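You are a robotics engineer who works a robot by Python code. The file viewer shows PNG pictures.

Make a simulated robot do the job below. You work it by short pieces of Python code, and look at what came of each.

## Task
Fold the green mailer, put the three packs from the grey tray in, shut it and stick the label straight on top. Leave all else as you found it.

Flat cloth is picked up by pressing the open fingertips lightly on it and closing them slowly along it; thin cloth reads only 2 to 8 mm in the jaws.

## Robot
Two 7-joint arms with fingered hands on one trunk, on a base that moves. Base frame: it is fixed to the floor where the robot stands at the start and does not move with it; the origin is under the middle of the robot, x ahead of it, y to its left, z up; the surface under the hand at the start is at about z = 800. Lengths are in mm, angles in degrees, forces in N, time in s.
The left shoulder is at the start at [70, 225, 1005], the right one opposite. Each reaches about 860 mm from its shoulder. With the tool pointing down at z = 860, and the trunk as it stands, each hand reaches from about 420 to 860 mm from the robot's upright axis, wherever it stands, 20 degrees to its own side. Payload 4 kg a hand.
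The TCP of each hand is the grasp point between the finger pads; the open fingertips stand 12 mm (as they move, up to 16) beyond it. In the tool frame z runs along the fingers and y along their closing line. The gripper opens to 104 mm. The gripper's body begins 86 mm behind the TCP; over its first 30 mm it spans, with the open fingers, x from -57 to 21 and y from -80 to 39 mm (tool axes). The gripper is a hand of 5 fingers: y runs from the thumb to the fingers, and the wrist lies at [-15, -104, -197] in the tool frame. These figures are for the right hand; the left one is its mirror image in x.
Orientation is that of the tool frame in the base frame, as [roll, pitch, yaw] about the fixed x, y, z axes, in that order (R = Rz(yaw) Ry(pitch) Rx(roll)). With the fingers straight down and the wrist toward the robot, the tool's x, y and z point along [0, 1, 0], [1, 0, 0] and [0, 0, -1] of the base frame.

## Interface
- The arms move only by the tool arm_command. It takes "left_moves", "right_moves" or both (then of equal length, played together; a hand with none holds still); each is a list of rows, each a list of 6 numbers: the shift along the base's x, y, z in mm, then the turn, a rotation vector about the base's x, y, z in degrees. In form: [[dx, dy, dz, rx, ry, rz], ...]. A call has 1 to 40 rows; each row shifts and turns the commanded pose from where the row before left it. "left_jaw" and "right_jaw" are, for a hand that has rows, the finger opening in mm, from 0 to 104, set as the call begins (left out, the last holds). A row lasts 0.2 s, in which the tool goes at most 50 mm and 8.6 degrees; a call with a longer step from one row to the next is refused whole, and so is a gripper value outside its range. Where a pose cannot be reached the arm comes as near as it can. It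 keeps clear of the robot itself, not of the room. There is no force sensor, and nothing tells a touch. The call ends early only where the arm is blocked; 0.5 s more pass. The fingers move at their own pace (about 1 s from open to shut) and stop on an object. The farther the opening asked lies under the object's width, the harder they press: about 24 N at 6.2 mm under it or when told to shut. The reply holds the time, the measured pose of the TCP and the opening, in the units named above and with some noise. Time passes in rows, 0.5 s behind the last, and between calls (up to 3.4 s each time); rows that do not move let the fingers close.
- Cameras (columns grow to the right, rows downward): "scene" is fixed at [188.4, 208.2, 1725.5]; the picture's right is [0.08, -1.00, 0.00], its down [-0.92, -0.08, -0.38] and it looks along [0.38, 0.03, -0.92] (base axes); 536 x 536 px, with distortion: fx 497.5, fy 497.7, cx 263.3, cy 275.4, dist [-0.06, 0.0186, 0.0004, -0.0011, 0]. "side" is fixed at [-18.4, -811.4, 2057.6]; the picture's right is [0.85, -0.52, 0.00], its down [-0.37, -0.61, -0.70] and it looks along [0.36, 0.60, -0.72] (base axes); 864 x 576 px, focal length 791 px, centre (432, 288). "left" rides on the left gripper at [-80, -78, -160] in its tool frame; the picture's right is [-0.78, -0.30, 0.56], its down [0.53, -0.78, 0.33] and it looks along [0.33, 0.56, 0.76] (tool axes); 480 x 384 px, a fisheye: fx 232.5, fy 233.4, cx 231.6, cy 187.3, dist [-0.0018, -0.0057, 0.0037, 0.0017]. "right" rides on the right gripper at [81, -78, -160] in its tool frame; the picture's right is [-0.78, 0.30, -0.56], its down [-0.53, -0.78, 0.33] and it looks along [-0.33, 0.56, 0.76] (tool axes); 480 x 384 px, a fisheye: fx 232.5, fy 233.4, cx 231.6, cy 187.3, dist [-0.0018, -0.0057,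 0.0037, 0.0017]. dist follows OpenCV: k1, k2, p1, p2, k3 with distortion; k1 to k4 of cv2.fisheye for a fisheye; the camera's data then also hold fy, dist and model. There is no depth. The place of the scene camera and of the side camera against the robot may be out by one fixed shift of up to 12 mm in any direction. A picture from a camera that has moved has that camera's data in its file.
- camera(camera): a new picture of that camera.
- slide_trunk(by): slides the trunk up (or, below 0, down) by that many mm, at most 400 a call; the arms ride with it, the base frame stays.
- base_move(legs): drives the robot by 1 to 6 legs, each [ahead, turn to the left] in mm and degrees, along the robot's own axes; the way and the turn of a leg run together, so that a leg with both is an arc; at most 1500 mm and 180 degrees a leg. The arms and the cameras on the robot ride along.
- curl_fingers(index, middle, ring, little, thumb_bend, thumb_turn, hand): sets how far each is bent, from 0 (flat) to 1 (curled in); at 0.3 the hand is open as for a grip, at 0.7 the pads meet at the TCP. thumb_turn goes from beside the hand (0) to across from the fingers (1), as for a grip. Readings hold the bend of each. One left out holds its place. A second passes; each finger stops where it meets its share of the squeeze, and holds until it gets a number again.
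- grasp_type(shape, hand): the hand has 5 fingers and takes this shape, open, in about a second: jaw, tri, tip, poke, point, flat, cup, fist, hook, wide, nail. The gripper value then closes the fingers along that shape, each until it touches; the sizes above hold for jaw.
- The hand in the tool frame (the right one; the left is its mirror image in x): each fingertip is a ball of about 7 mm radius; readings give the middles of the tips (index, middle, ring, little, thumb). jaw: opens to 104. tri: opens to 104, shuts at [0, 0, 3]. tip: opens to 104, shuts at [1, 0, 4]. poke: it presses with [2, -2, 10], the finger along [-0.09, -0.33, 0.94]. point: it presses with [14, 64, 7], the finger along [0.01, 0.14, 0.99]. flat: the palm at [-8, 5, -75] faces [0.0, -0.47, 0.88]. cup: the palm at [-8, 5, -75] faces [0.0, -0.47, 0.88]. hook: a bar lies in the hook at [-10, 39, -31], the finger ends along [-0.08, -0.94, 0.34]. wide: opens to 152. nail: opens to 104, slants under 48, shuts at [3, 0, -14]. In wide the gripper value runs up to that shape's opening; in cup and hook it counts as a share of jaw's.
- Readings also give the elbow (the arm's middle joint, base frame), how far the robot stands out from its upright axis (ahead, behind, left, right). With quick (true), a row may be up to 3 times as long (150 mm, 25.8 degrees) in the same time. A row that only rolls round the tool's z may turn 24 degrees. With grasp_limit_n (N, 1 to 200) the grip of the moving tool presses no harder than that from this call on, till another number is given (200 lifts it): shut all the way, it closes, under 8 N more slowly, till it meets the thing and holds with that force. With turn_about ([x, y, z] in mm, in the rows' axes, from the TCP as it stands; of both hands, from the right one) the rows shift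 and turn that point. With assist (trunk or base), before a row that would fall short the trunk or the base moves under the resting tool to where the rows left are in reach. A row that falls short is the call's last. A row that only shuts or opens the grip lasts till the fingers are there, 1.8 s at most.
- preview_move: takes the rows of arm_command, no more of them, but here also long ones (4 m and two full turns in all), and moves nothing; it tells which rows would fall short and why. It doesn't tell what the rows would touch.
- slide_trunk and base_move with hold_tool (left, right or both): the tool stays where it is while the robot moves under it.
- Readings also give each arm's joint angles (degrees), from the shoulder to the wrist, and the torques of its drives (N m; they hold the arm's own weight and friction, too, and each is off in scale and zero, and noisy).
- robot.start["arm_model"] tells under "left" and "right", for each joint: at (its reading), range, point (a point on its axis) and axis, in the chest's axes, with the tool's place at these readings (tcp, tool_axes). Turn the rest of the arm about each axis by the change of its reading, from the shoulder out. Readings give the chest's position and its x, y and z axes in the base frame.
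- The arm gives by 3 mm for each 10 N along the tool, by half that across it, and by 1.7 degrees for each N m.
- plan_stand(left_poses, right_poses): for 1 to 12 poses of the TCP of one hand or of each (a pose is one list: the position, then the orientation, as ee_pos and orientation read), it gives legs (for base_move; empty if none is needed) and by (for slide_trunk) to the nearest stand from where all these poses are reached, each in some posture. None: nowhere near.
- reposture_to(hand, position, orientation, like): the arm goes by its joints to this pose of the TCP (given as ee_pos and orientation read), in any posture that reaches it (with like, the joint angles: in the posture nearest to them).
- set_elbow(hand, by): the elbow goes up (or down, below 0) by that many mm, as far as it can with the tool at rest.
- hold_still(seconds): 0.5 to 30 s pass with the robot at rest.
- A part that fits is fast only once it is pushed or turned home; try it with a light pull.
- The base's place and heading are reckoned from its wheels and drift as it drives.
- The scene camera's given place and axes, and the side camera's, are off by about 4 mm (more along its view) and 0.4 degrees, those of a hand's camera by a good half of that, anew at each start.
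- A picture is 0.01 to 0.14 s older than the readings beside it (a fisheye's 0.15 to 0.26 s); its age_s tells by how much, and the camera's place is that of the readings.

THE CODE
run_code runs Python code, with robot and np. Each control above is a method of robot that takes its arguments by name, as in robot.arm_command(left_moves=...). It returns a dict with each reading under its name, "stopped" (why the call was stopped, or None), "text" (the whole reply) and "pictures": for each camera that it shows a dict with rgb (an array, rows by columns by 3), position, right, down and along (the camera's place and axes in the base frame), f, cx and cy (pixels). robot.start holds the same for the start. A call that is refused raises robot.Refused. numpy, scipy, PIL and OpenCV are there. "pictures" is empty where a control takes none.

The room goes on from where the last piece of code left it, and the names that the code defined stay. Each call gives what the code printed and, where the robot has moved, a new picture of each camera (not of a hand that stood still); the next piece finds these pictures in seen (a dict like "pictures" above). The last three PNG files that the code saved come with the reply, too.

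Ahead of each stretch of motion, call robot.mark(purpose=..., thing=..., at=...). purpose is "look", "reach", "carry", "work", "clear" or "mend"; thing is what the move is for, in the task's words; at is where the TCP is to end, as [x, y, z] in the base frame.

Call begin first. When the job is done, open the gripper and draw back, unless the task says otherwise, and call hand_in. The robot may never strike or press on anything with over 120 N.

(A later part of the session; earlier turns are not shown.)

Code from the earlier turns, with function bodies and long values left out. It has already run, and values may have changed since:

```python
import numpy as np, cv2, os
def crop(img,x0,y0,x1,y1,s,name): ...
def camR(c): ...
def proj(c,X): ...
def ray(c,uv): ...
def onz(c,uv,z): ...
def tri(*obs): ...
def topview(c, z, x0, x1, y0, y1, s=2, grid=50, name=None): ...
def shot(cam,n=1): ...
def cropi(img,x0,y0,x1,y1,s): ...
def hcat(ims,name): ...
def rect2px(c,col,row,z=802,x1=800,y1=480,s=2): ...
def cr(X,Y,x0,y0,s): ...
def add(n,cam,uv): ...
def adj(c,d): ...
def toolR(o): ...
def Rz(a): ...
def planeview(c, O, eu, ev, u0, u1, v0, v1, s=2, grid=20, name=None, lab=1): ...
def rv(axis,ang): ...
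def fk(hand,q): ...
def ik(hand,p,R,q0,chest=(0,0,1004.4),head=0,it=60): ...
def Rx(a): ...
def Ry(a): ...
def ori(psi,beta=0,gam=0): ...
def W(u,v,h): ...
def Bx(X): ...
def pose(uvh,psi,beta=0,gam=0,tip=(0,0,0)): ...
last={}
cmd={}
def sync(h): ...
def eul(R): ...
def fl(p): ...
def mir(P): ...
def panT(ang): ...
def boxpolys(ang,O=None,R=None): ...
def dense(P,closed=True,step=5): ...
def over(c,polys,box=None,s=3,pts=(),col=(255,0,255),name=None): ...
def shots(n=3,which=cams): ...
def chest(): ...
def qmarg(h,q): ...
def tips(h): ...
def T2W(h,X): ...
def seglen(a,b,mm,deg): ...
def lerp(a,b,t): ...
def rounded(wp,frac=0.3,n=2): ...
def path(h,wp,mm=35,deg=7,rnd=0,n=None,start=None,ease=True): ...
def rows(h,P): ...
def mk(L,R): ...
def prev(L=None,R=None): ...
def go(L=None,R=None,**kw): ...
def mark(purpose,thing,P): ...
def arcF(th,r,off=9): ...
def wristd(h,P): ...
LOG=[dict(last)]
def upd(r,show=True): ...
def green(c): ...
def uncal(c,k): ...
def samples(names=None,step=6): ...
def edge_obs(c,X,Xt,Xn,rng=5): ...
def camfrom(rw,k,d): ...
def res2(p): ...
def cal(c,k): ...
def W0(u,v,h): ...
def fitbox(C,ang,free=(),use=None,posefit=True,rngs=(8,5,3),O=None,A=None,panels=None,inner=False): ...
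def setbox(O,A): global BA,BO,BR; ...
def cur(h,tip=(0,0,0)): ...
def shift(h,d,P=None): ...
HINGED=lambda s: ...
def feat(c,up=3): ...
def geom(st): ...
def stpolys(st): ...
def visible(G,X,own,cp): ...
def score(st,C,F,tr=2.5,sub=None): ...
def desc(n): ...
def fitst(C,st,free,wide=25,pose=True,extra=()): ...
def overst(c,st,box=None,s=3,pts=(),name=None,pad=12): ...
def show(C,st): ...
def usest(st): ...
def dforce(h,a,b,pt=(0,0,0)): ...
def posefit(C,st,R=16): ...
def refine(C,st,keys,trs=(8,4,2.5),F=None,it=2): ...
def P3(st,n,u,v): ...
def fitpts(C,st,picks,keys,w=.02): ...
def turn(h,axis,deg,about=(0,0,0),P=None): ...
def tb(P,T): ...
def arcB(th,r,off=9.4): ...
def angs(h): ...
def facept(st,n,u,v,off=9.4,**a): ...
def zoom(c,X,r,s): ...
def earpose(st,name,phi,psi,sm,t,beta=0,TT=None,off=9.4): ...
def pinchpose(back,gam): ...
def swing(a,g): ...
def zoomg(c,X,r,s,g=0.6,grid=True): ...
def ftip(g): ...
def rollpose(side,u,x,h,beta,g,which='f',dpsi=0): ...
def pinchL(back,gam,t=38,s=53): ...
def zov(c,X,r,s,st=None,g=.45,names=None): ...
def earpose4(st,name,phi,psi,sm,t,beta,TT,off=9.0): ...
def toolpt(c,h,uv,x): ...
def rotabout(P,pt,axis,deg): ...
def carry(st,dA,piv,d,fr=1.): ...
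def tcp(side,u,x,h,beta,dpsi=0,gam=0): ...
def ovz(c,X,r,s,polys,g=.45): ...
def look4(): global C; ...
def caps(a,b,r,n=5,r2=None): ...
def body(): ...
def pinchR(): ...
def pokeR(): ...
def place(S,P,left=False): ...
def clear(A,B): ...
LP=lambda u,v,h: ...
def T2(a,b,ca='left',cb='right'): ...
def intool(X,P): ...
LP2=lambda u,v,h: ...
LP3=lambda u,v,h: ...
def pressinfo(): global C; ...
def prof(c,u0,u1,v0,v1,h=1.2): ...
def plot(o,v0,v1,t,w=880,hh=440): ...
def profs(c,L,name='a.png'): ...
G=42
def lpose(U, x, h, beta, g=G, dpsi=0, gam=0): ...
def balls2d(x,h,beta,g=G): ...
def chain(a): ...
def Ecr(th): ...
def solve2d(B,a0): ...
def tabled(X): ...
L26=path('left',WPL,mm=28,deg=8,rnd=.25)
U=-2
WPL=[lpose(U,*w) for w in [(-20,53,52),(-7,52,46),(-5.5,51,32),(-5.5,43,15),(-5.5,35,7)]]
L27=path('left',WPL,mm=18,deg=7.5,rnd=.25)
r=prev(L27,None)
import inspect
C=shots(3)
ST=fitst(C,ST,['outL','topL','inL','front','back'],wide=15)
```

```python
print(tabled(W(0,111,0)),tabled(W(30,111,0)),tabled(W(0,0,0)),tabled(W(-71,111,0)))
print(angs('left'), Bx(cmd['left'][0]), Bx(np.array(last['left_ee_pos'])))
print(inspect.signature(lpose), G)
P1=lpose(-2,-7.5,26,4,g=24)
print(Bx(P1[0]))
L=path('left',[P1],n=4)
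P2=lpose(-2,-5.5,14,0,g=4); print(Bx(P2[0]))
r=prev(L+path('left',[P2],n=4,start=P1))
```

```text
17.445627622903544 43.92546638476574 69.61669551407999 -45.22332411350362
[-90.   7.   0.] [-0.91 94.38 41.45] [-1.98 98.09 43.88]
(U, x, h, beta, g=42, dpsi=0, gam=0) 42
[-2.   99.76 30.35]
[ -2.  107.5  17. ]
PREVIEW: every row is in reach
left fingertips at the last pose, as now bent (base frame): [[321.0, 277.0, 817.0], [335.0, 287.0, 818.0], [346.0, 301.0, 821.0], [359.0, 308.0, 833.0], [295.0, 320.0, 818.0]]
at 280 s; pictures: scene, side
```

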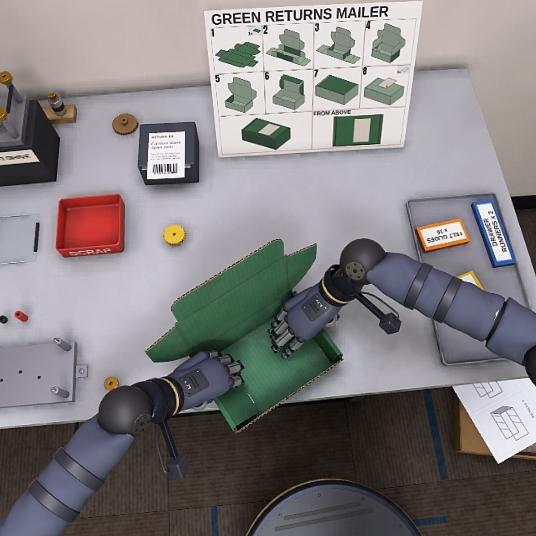

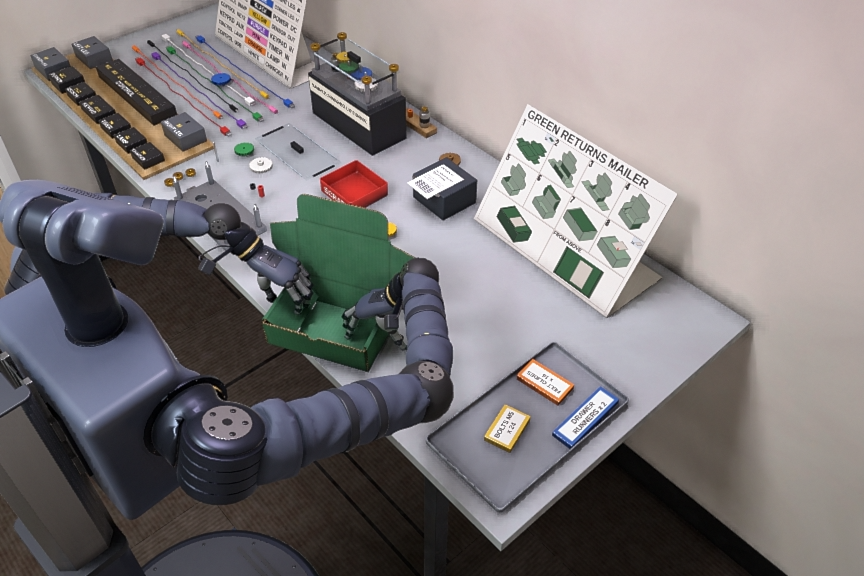

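```python
mark('work','green mailer: left inner wall',L)
r=go(L=L,left_jaw=24)
print(last['left_finger_gap'],[Bx(t).round(1) for t in tips('left')], Bx(cmd['left'][0]), Bx(np.array(last['left_ee_pos'])))
C=shots(2)
ST=fitst(C,ST,['outL','topL','inL'],wide=30)
show(C,ST)
```

```text
t 280.9 stopped None
  left box [ -3.4 101.1  36.5] err(box) [-1.4  1.4  6.1] [-0.2 -0.6  0.2] gap 24.3 q [ 45.  63. -65. 111. -94.  45. 149.]
  right box [   1.1 -102.9   15. ] err(box) [ 1.8  4.6 12. ] [ 2.5 -0.8  0.5] gap 103.4 q [ 70.  14. -85.  63. 105. -68. -74.]
24.3 [array([-8.8, 83.9, 34.9]), array([ 7.9, 84.2, 35.8]), array([24. , 82.3, 38.7]), array([38.7, 84.5, 49.9]), array([ -3.9, 113.8,  34.6])] [-2.   99.76 30.35] [ -3.39 101.14  36.48]
{'x': 384.0, 'y': 212.6, 'z': 802.4, 'A': 39.2, 'front': 86.8, 'efL': 88.0, 'efR': 90.0, 'pitch': 0.0, 'roll': 0.0, 'back': 85.5, 'lid': -1.5, 'tuck': 2.0, 'outL': 63.0, 'outR': 90.0, 'dustL': 0.0, 'dustR': -2.5, 'ebR': 90.0, 'ebL': 90.0, 'topR': 85.0, 'inR': 95.0, 'topL': 71.5, 'inL': 63.0} start-frame [-46.4  62.   -0. ]
at 281 s; pictures: scene, right, left, side, a.png, b.png
```

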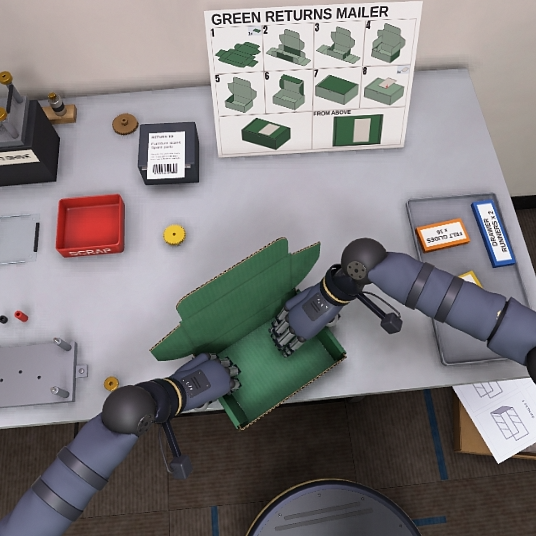

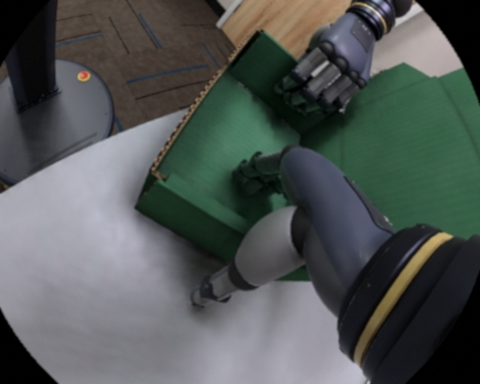

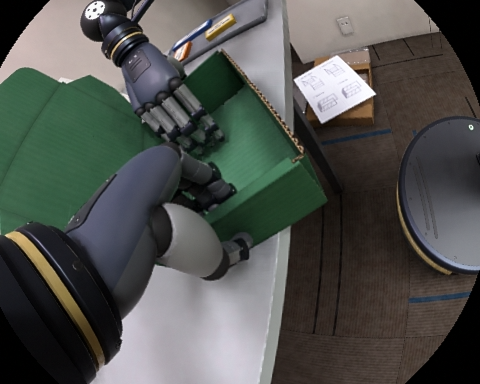

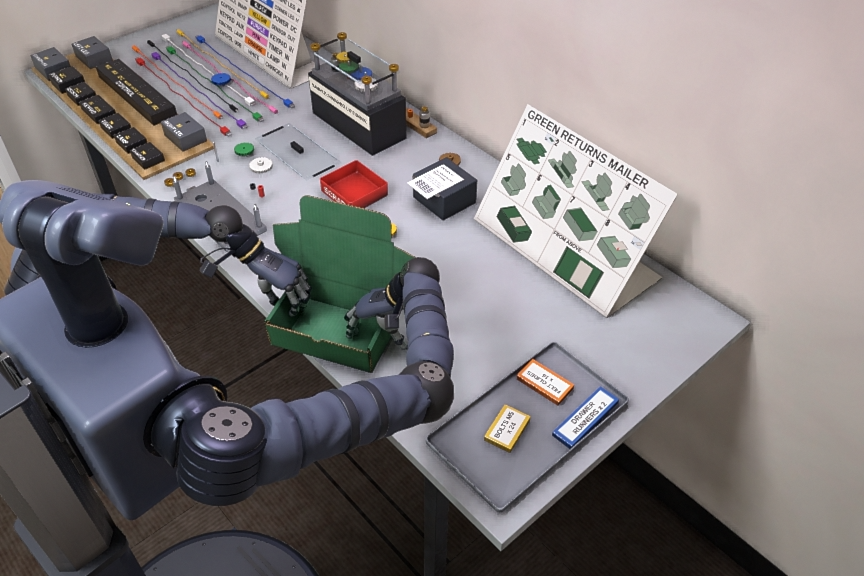

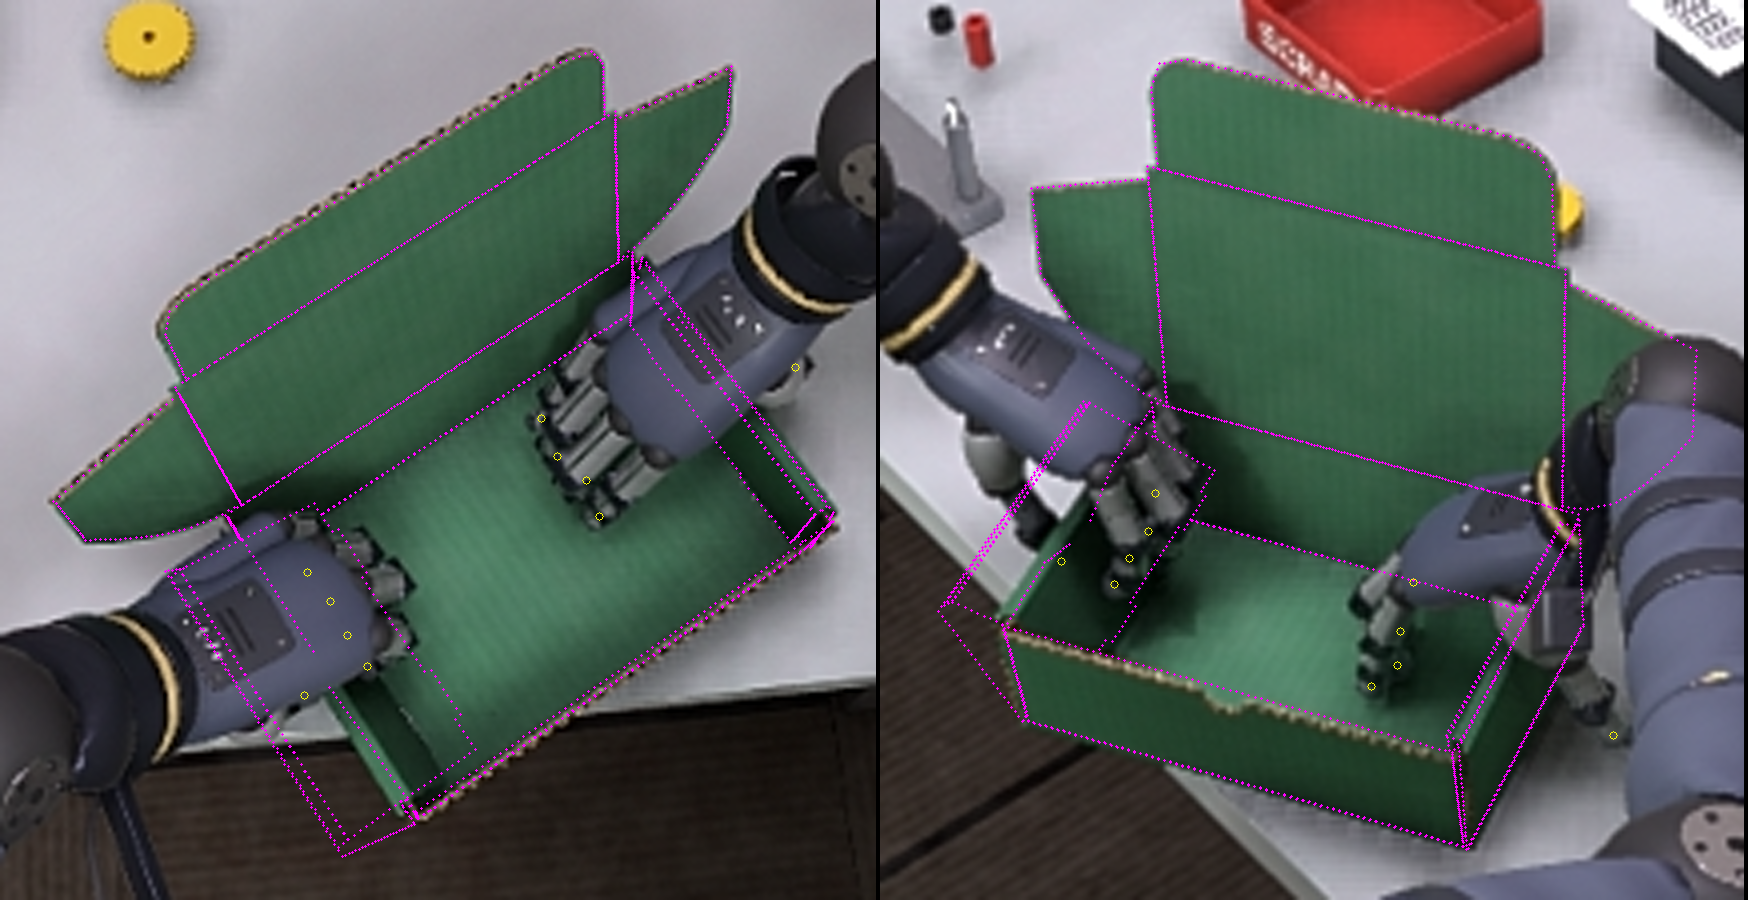

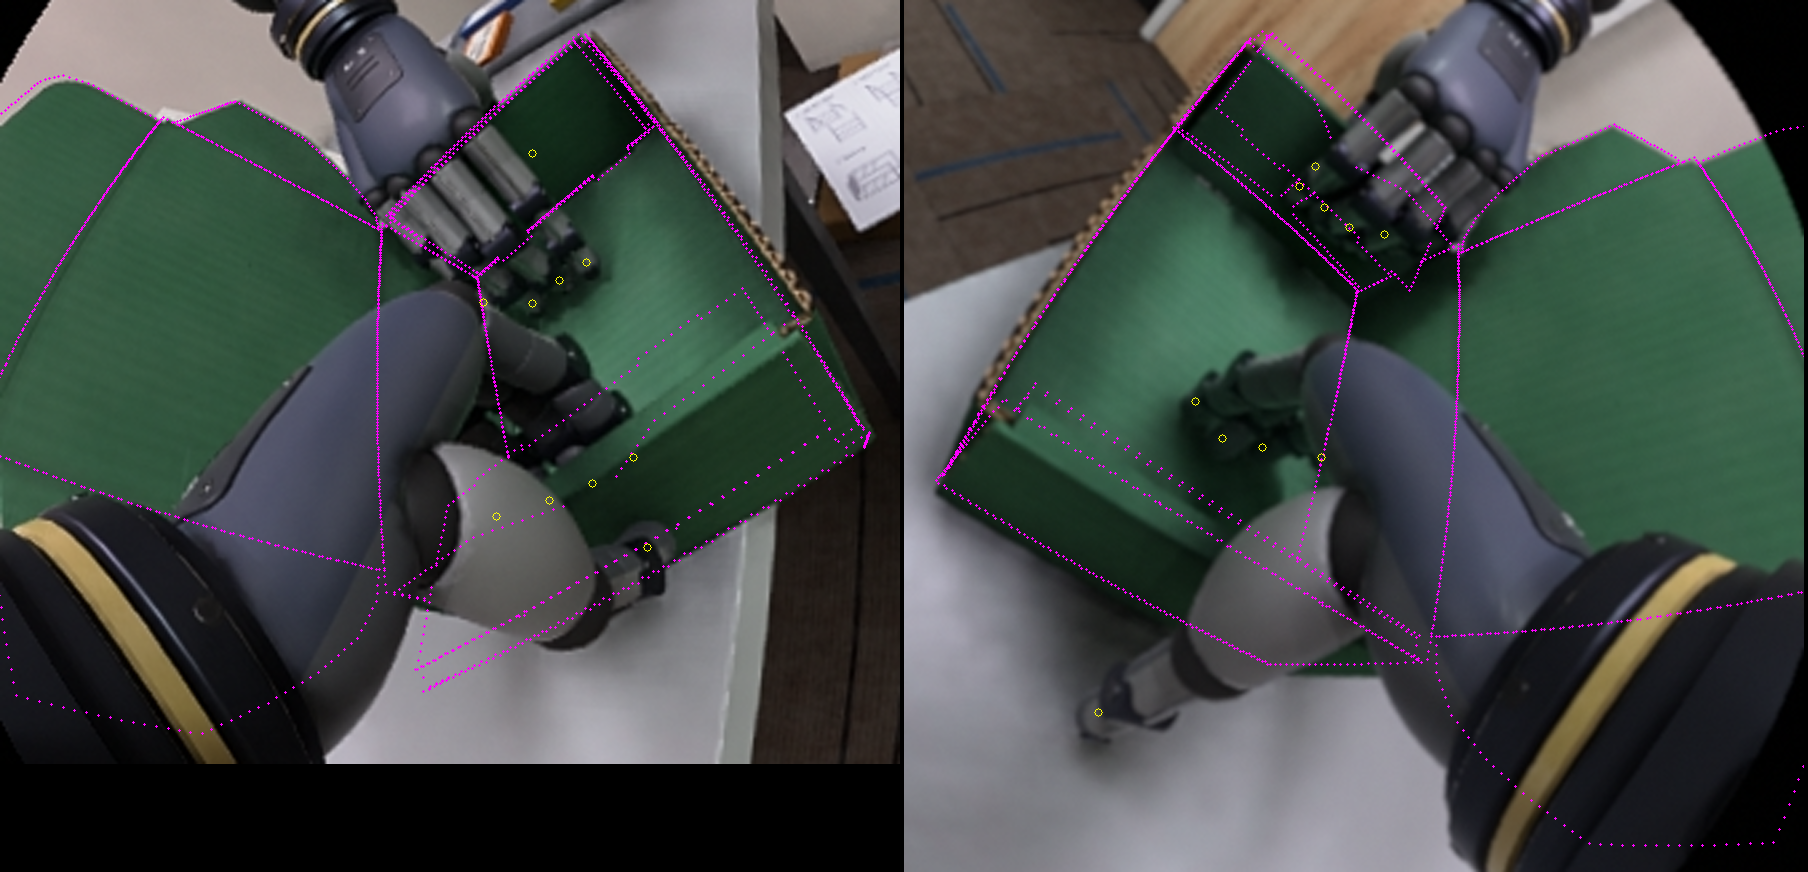

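```python
ST.update(outL=90,topL=80,inL=85); usest(ST)
print(Bx(cmd['left'][0]),[Bx(t).round(1) for t in tips('left')])
P2=lpose(-2,-7.5,11,0,g=4); print(Bx(P2[0]))
L=path('left',[P2],n=5)
mark('work','green mailer: left inner wall',L)
r=go(L=L,left_jaw=4)
print(last['left_finger_gap'],[Bx(t).round(1) for t in tips('left')], Bx(cmd['left'][0]), Bx(np.array(last['left_ee_pos'])))
C=shots(2)
ST.update(outL=90,topL=85,inL=95)
ST=fitst(C,ST,[]);usest(ST)
show(C,ST)
print(dforce('left',LOG[-3],LOG[-1])[0])
hcat([zoomg(C['scene'],W(-30,105,40),40,10),zoomg(C['left'],W(-50,105,60),50,8),zoomg(C['right'],W(-20,105,30),50,8)],'c.png')
```

```text
[ -0.24 108.06  30.35] [array([-7.2, 92.2, 34.9]), array([ 9.5, 92.4, 35.8]), array([25.6, 90.4, 38.7]), array([40.3, 92.4, 49.9]), array([ -2. , 122.2,  34.6])]
[ -2.  109.5  14. ]
t 282.4 stopped None
  left box [ -2.  108.2  32.1] err(box) [ 0.  -1.3 18.1] [-1.2 -1.1  0.2] gap 21.4 q [ 47.  62. -66. 111. -98.  48. 154.]
  right box [ -1.3 -97.4  15.7] err(box) [-0.5  1.8 12.7] [ 2.2 -1.   0.3] gap 105.2 q [ 70.  15. -86.  63. 105. -68. -74.]
21.4 [array([-6.8, 92.5, 30.3]), array([ 9.3, 92. , 30.2]), array([25.3, 93.2, 34.5]), array([40.2, 93.5, 44.6]), array([ -1.9, 120.6,  31.5])] [ -2.  109.5  14. ] [ -1.99 108.21  32.08]
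{'x': 384.4, 'y': 211.1, 'z': 802.4, 'A': 39.5, 'front': 86.8, 'efL': 88.0, 'efR': 90.0, 'pitch': 0.0, 'roll': 0.0, 'back': 85.5, 'lid': -1.5, 'tuck': 2.0, 'outL': 90.0, 'outR': 90.0, 'dustL': 0.0, 'dustR': -2.5, 'ebR': 90.0, 'ebL': 90.0, 'topR': 85.0, 'inR': 95.0, 'topL': 85.0, 'inL': 95.0} start-frame [-46.4  60.3  -0. ]
[ -3.1   0.3 -31.3]
origin 190 365 scale 10
origin 218 127 scale 8
origin 221 26 scale 8
at 282 s; pictures: scene, right, left, side, a.png, b.png
```

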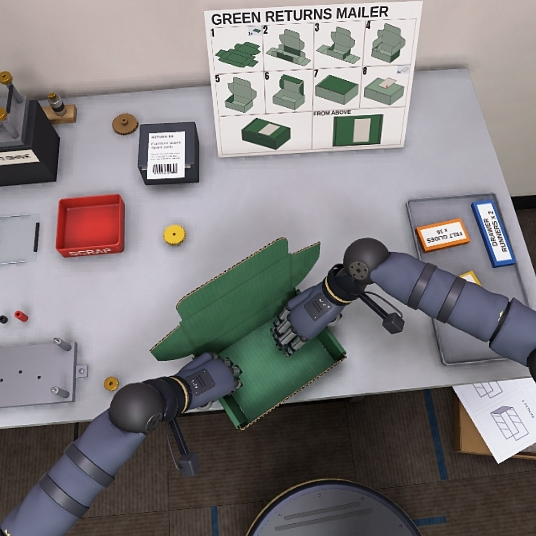

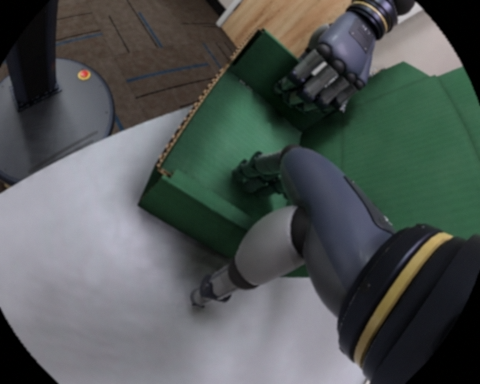

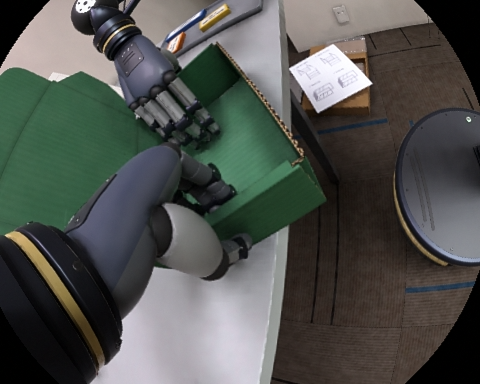

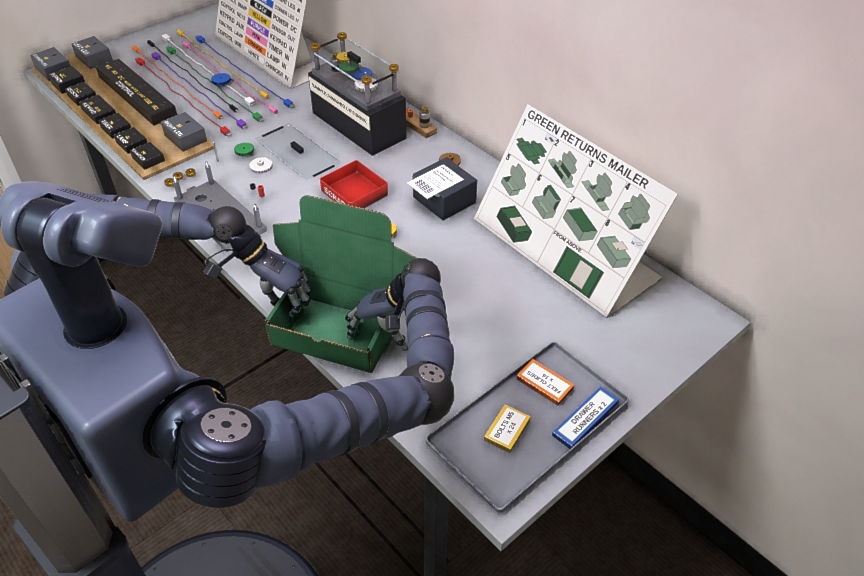

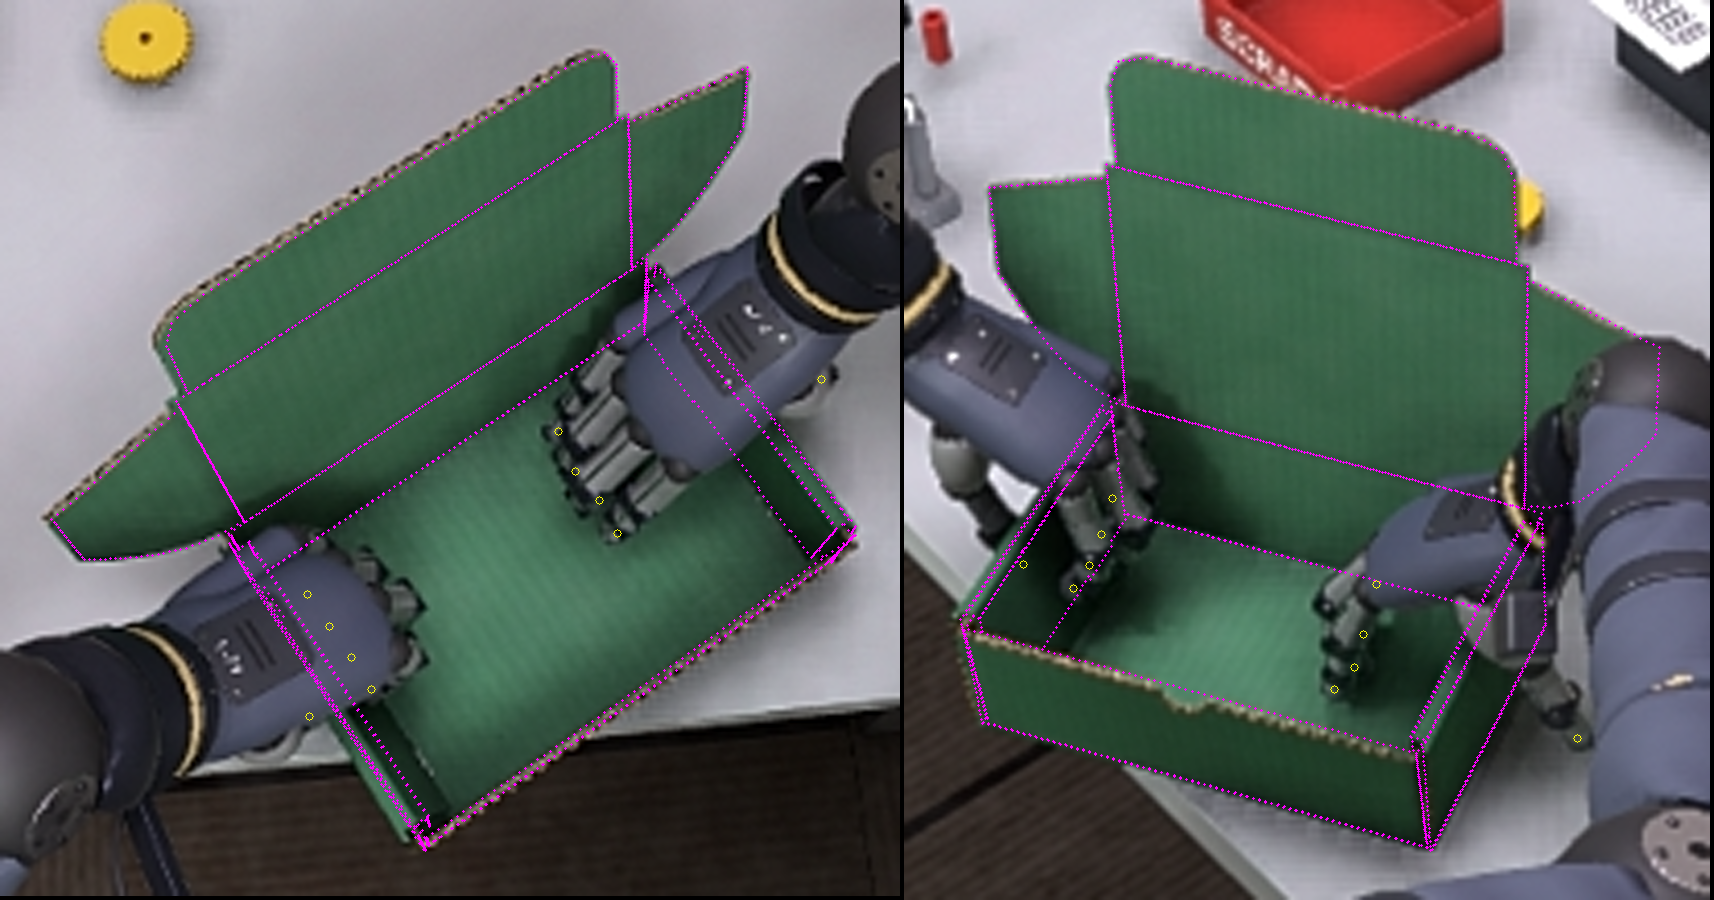

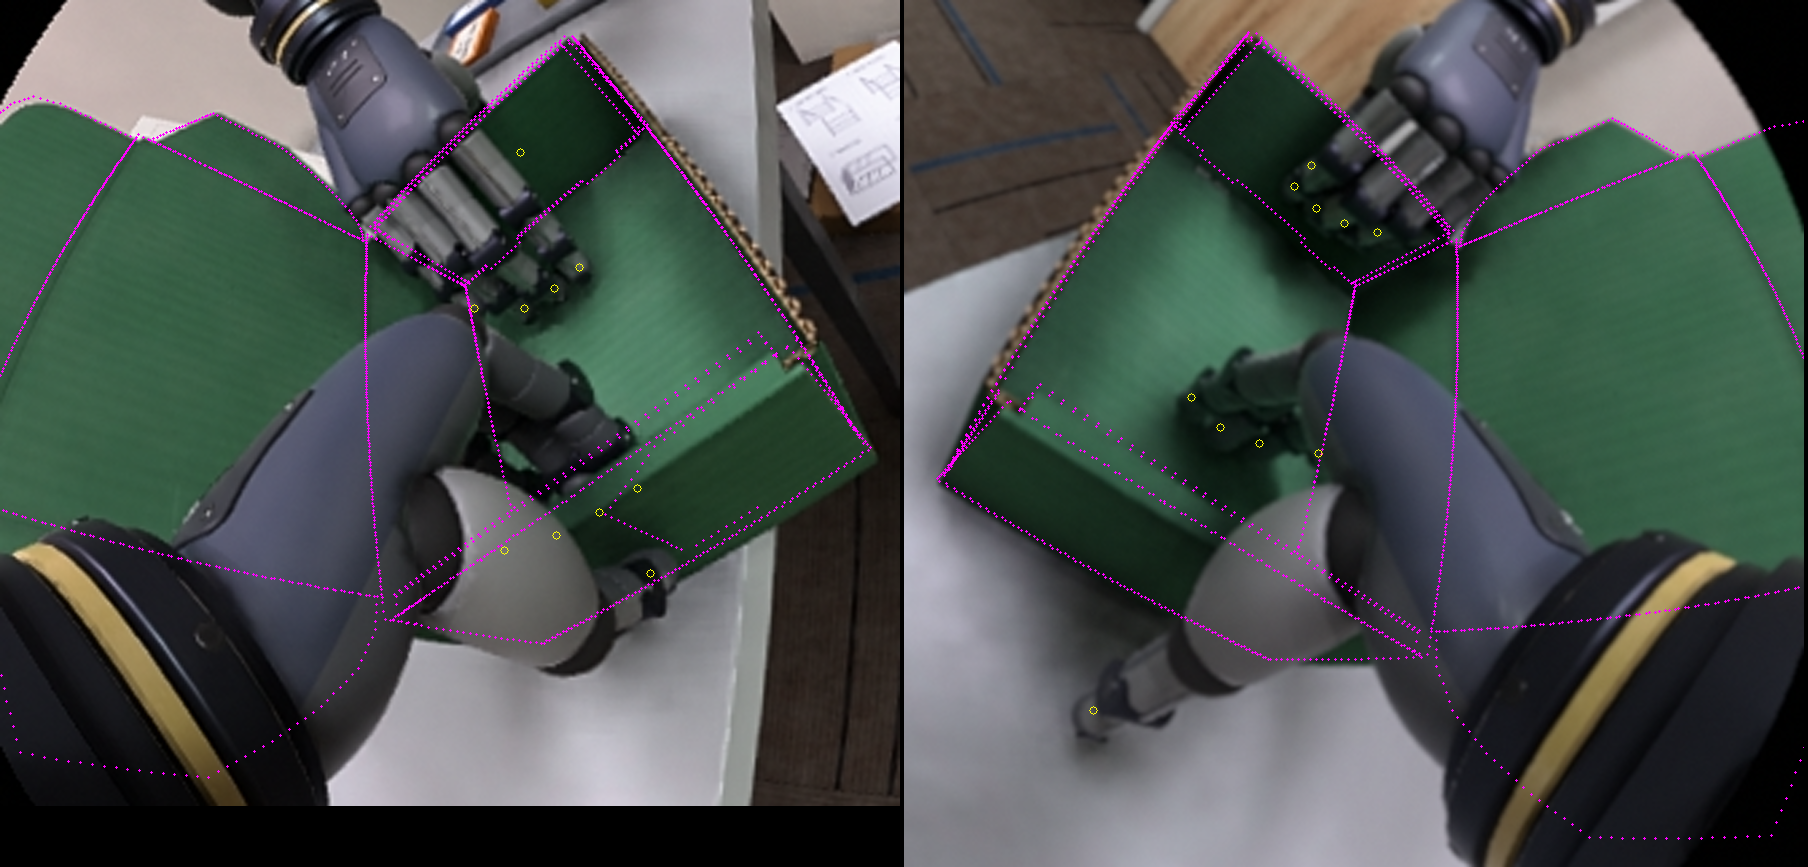

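View c.png

```text
The path c.png is not an absolute path, it should start with `/`. Maybe you meant /c.png?
```

```python
C=shots(4)
sl=lambda sgn:[W(sgn*23,104.2,1.2),W(sgn*52,104.2,1.2),W(sgn*52,108.9,1.2),W(sgn*23,108.9,1.2)]
hcat([ovz(C['scene'],W(-30,105,30),35,10,[(sl(-1),(255,0,255))]),ovz(C['right'],W(-10,105,20),45,8,[(sl(-1),(255,0,255)),(sl(1),(255,0,255))])],'a.png')
hcat([zoomg(C['left'],W(-50,105,60),50,8),zoomg(C['side'],W(-10,105,30),40,10)],'b.png')
print(last['left_finger_gap'],last['left_bend'])
```

```text
origin 195 371 scale 10
origin 226 40 scale 8
origin 218 127 scale 8
origin 245 274 scale 10
21.4 [0.66, 0.65, 0.65, 0.65, 0.63, 1.0]
at 282 s; pictures: a.png, b.png
```

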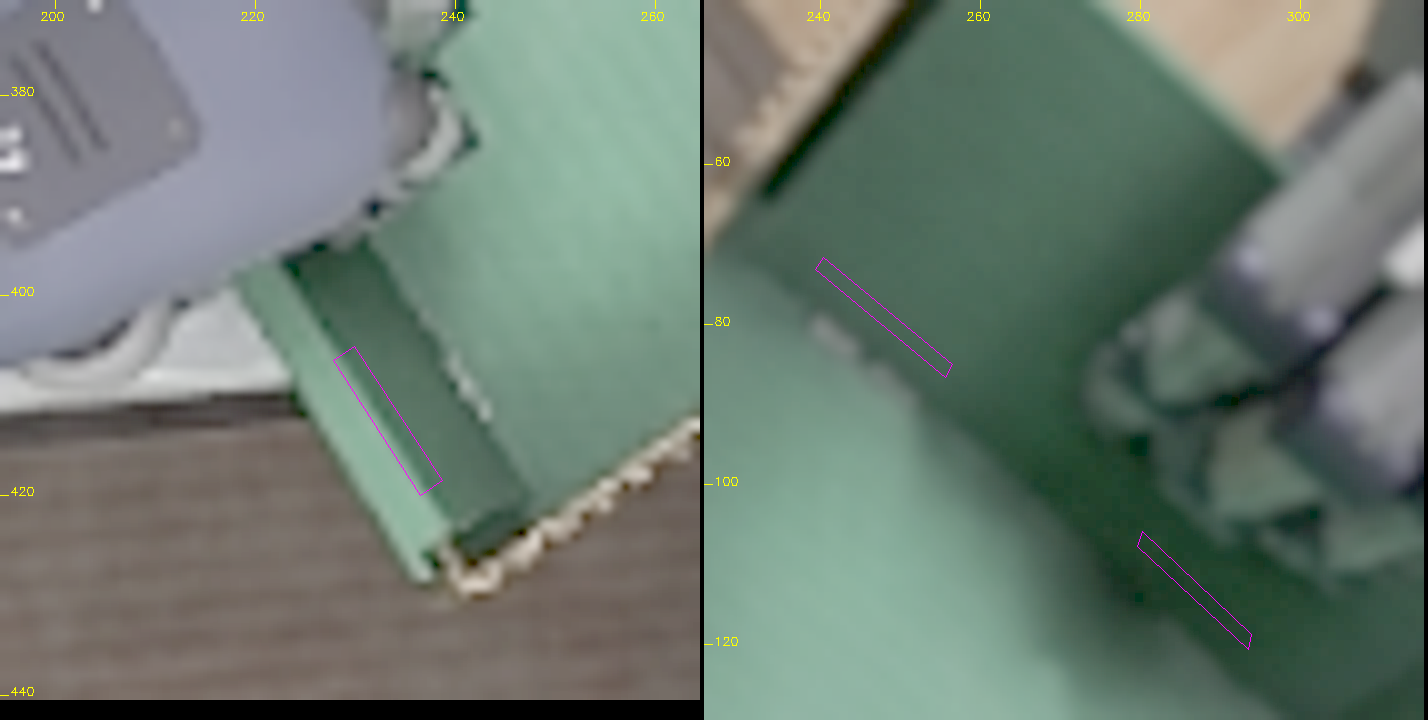

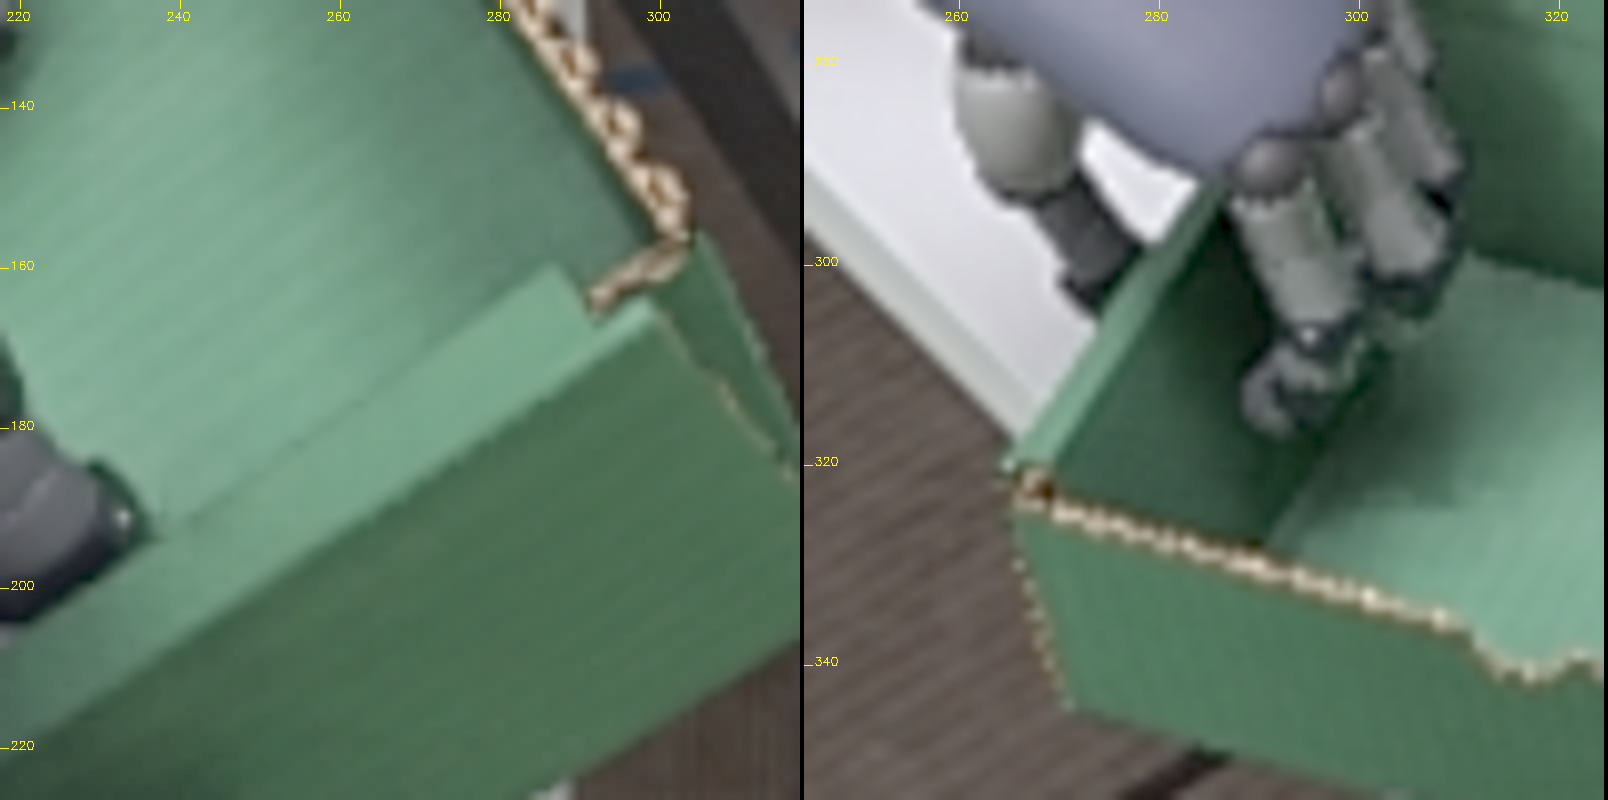

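```python
L=path('left',[shift('left',(0,0,18))],n=4)
L=L+[L[-1]]*2
mark('work','green mailer: left inner wall',L)
r=go(L=L,left_jaw=0)
print(last['left_finger_gap'],[Bx(t).round(1) for t in tips('left')], Bx(cmd['left'][0]), Bx(np.array(last['left_ee_pos'])))
C=shots(3)
ST=fitst(C,ST,[]);usest(ST)
print(dforce('left',LOG[-4],LOG[-1])[0])
hcat([ovz(C['scene'],W(-30,105,30),35,10,[(sl(-1),(255,0,255))]),ovz(C['right'],W(-10,105,20),45,8,[(sl(-1),(255,0,255)),(sl(1),(255,0,255))])],'a.png')
hcat([zoomg(C['left'],W(-50,105,60),50,8),zoomg(C['side'],W(-10,105,30),40,10)],'b.png')
```

```text
t 284.1 stopped None
  left box [ -1.  114.6  33.9] err(box) [-0.4  3.6  1.9] [ 0.2 -0.3  0.2] gap 12.9 q [ 47.  62. -65. 112. -98.  50. 155.]
  right box [  0.3 -98.1  16.2] err(box) [ 1.2 -0.4 13.2] [ 2.4 -0.9  0.5] gap 105.5 q [ 70.  15. -85.  63. 105. -68. -74.]
12.9 [array([ -6.6, 103.5,  30.7]), array([ 10. , 103.4,  31.1]), array([ 26.6, 101.9,  35.2]), array([ 42.6, 102.5,  45.9]), array([ -1.1, 123.1,  33.4])] [ -0.65 111.03  32.  ] [ -1.04 114.61  33.88]
{'x': 383.4, 'y': 212.5, 'z': 802.4, 'A': 39.2, 'front': 86.8, 'efL': 88.0, 'efR': 90.0, 'pitch': 0.0, 'roll': 0.0, 'back': 85.5, 'lid': -1.5, 'tuck': 2.0, 'outL': 90.0, 'outR': 90.0, 'dustL': 0.0, 'dustR': -2.5, 'ebR': 90.0, 'ebL': 90.0, 'topR': 85.0, 'inR': 95.0, 'topL': 85.0, 'inL': 95.0} start-frame [-47.   61.9  -0. ]
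[-2.8 -1.1  2.6]
origin 194 371 scale 10
origin 227 39 scale 8
origin 217 127 scale 8
origin 245 273 scale 10
at 284 s; pictures: scene, left, side, a.png, b.png
```

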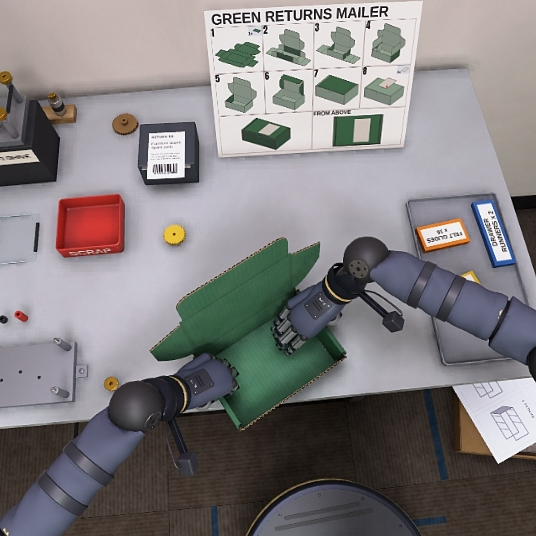

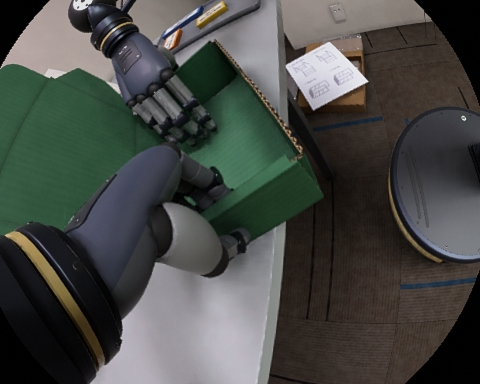

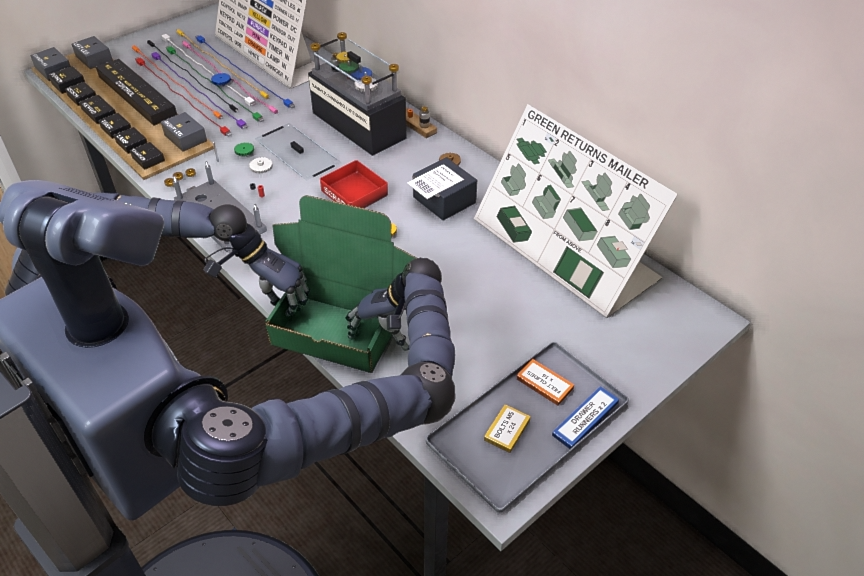

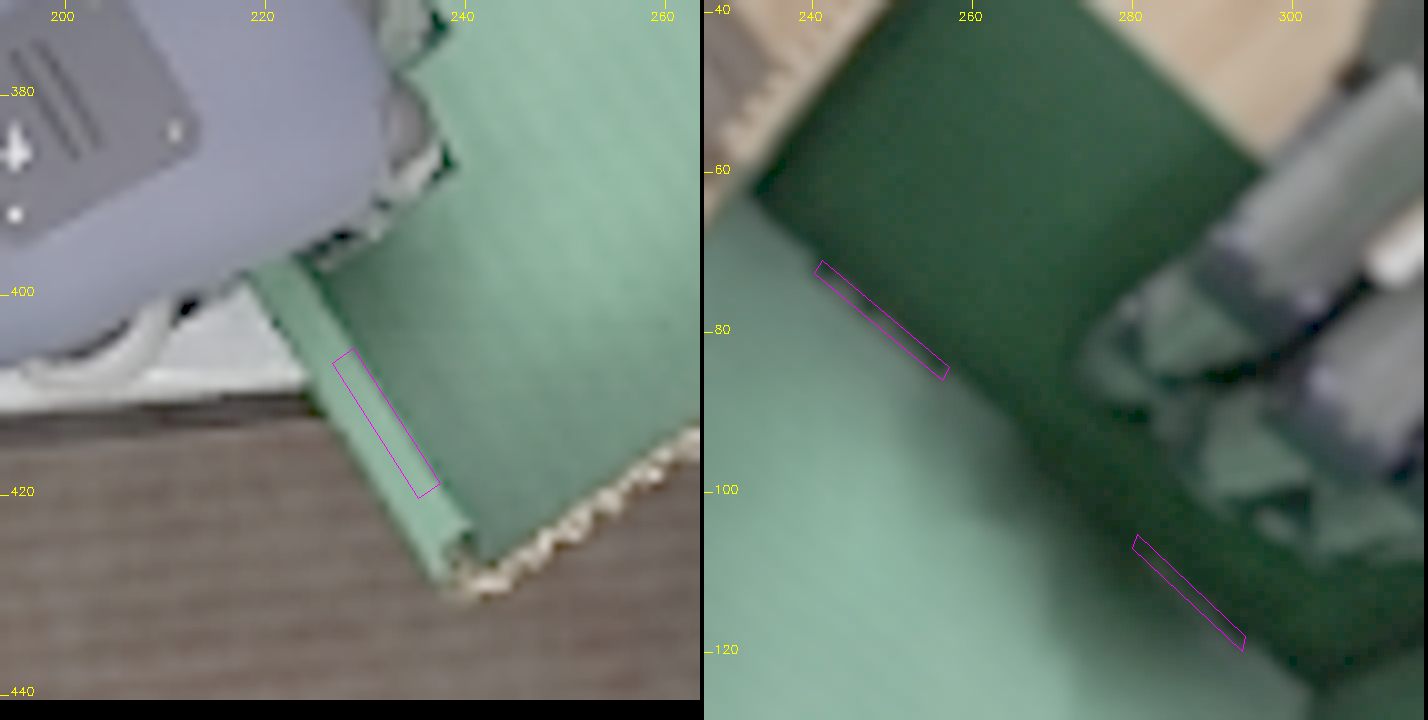

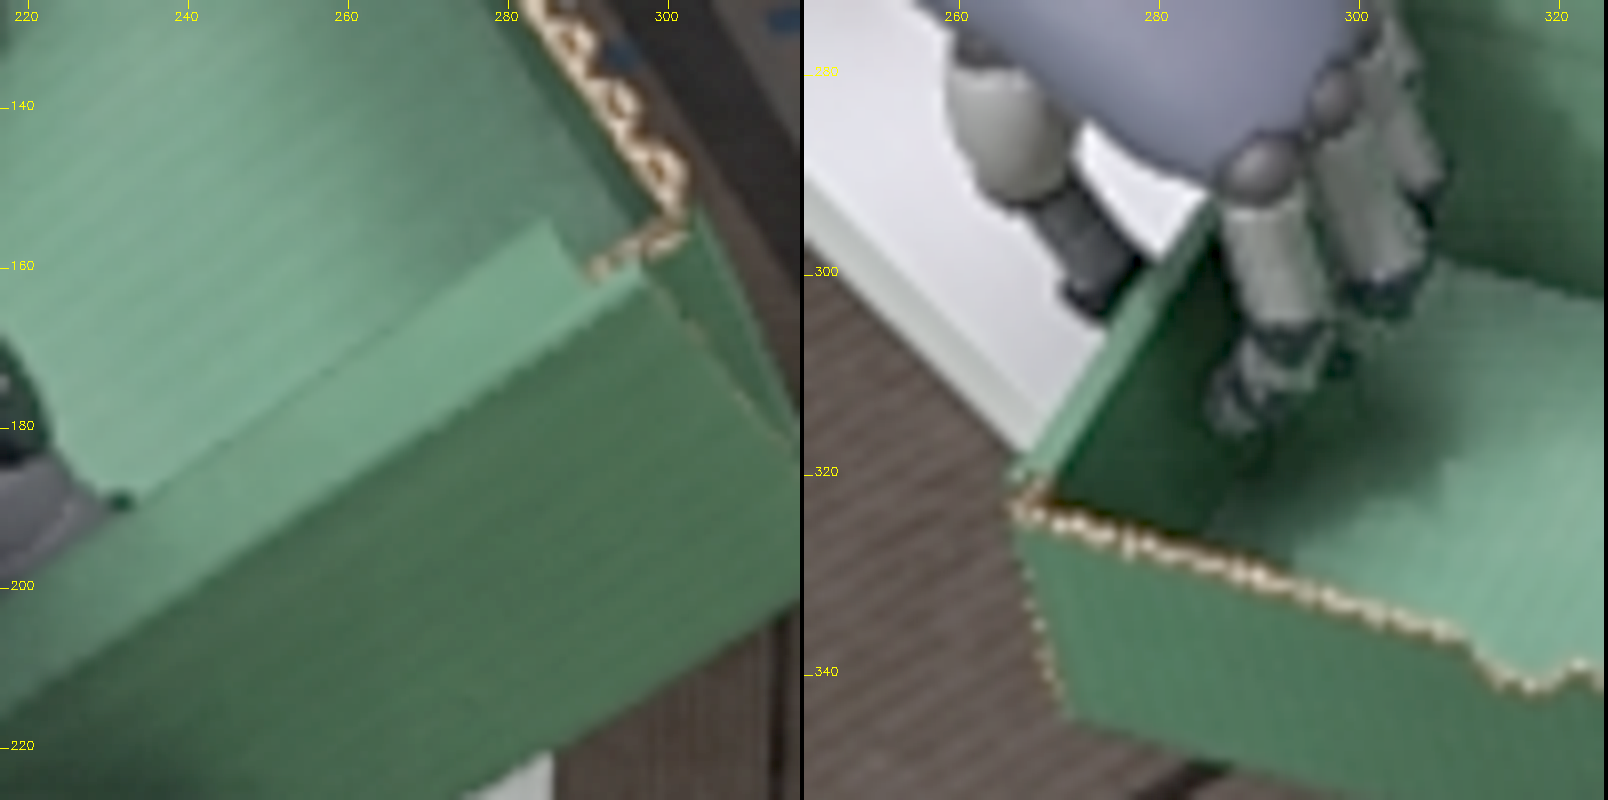

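```python
profs(C['scene'],[(-62,-30,95,125,'left'),(-62,-30,-125,-95,'right')])
hcat([zoomg(C['right'],W(-10,105,20),45,8,.35),zoomg(C['left'],W(-10,-105,20),45,8,.35)],'b.png')
```

```text
origin 227 39 scale 8
origin 154 48 scale 8
at 284 s; pictures: a.png, b.png
```

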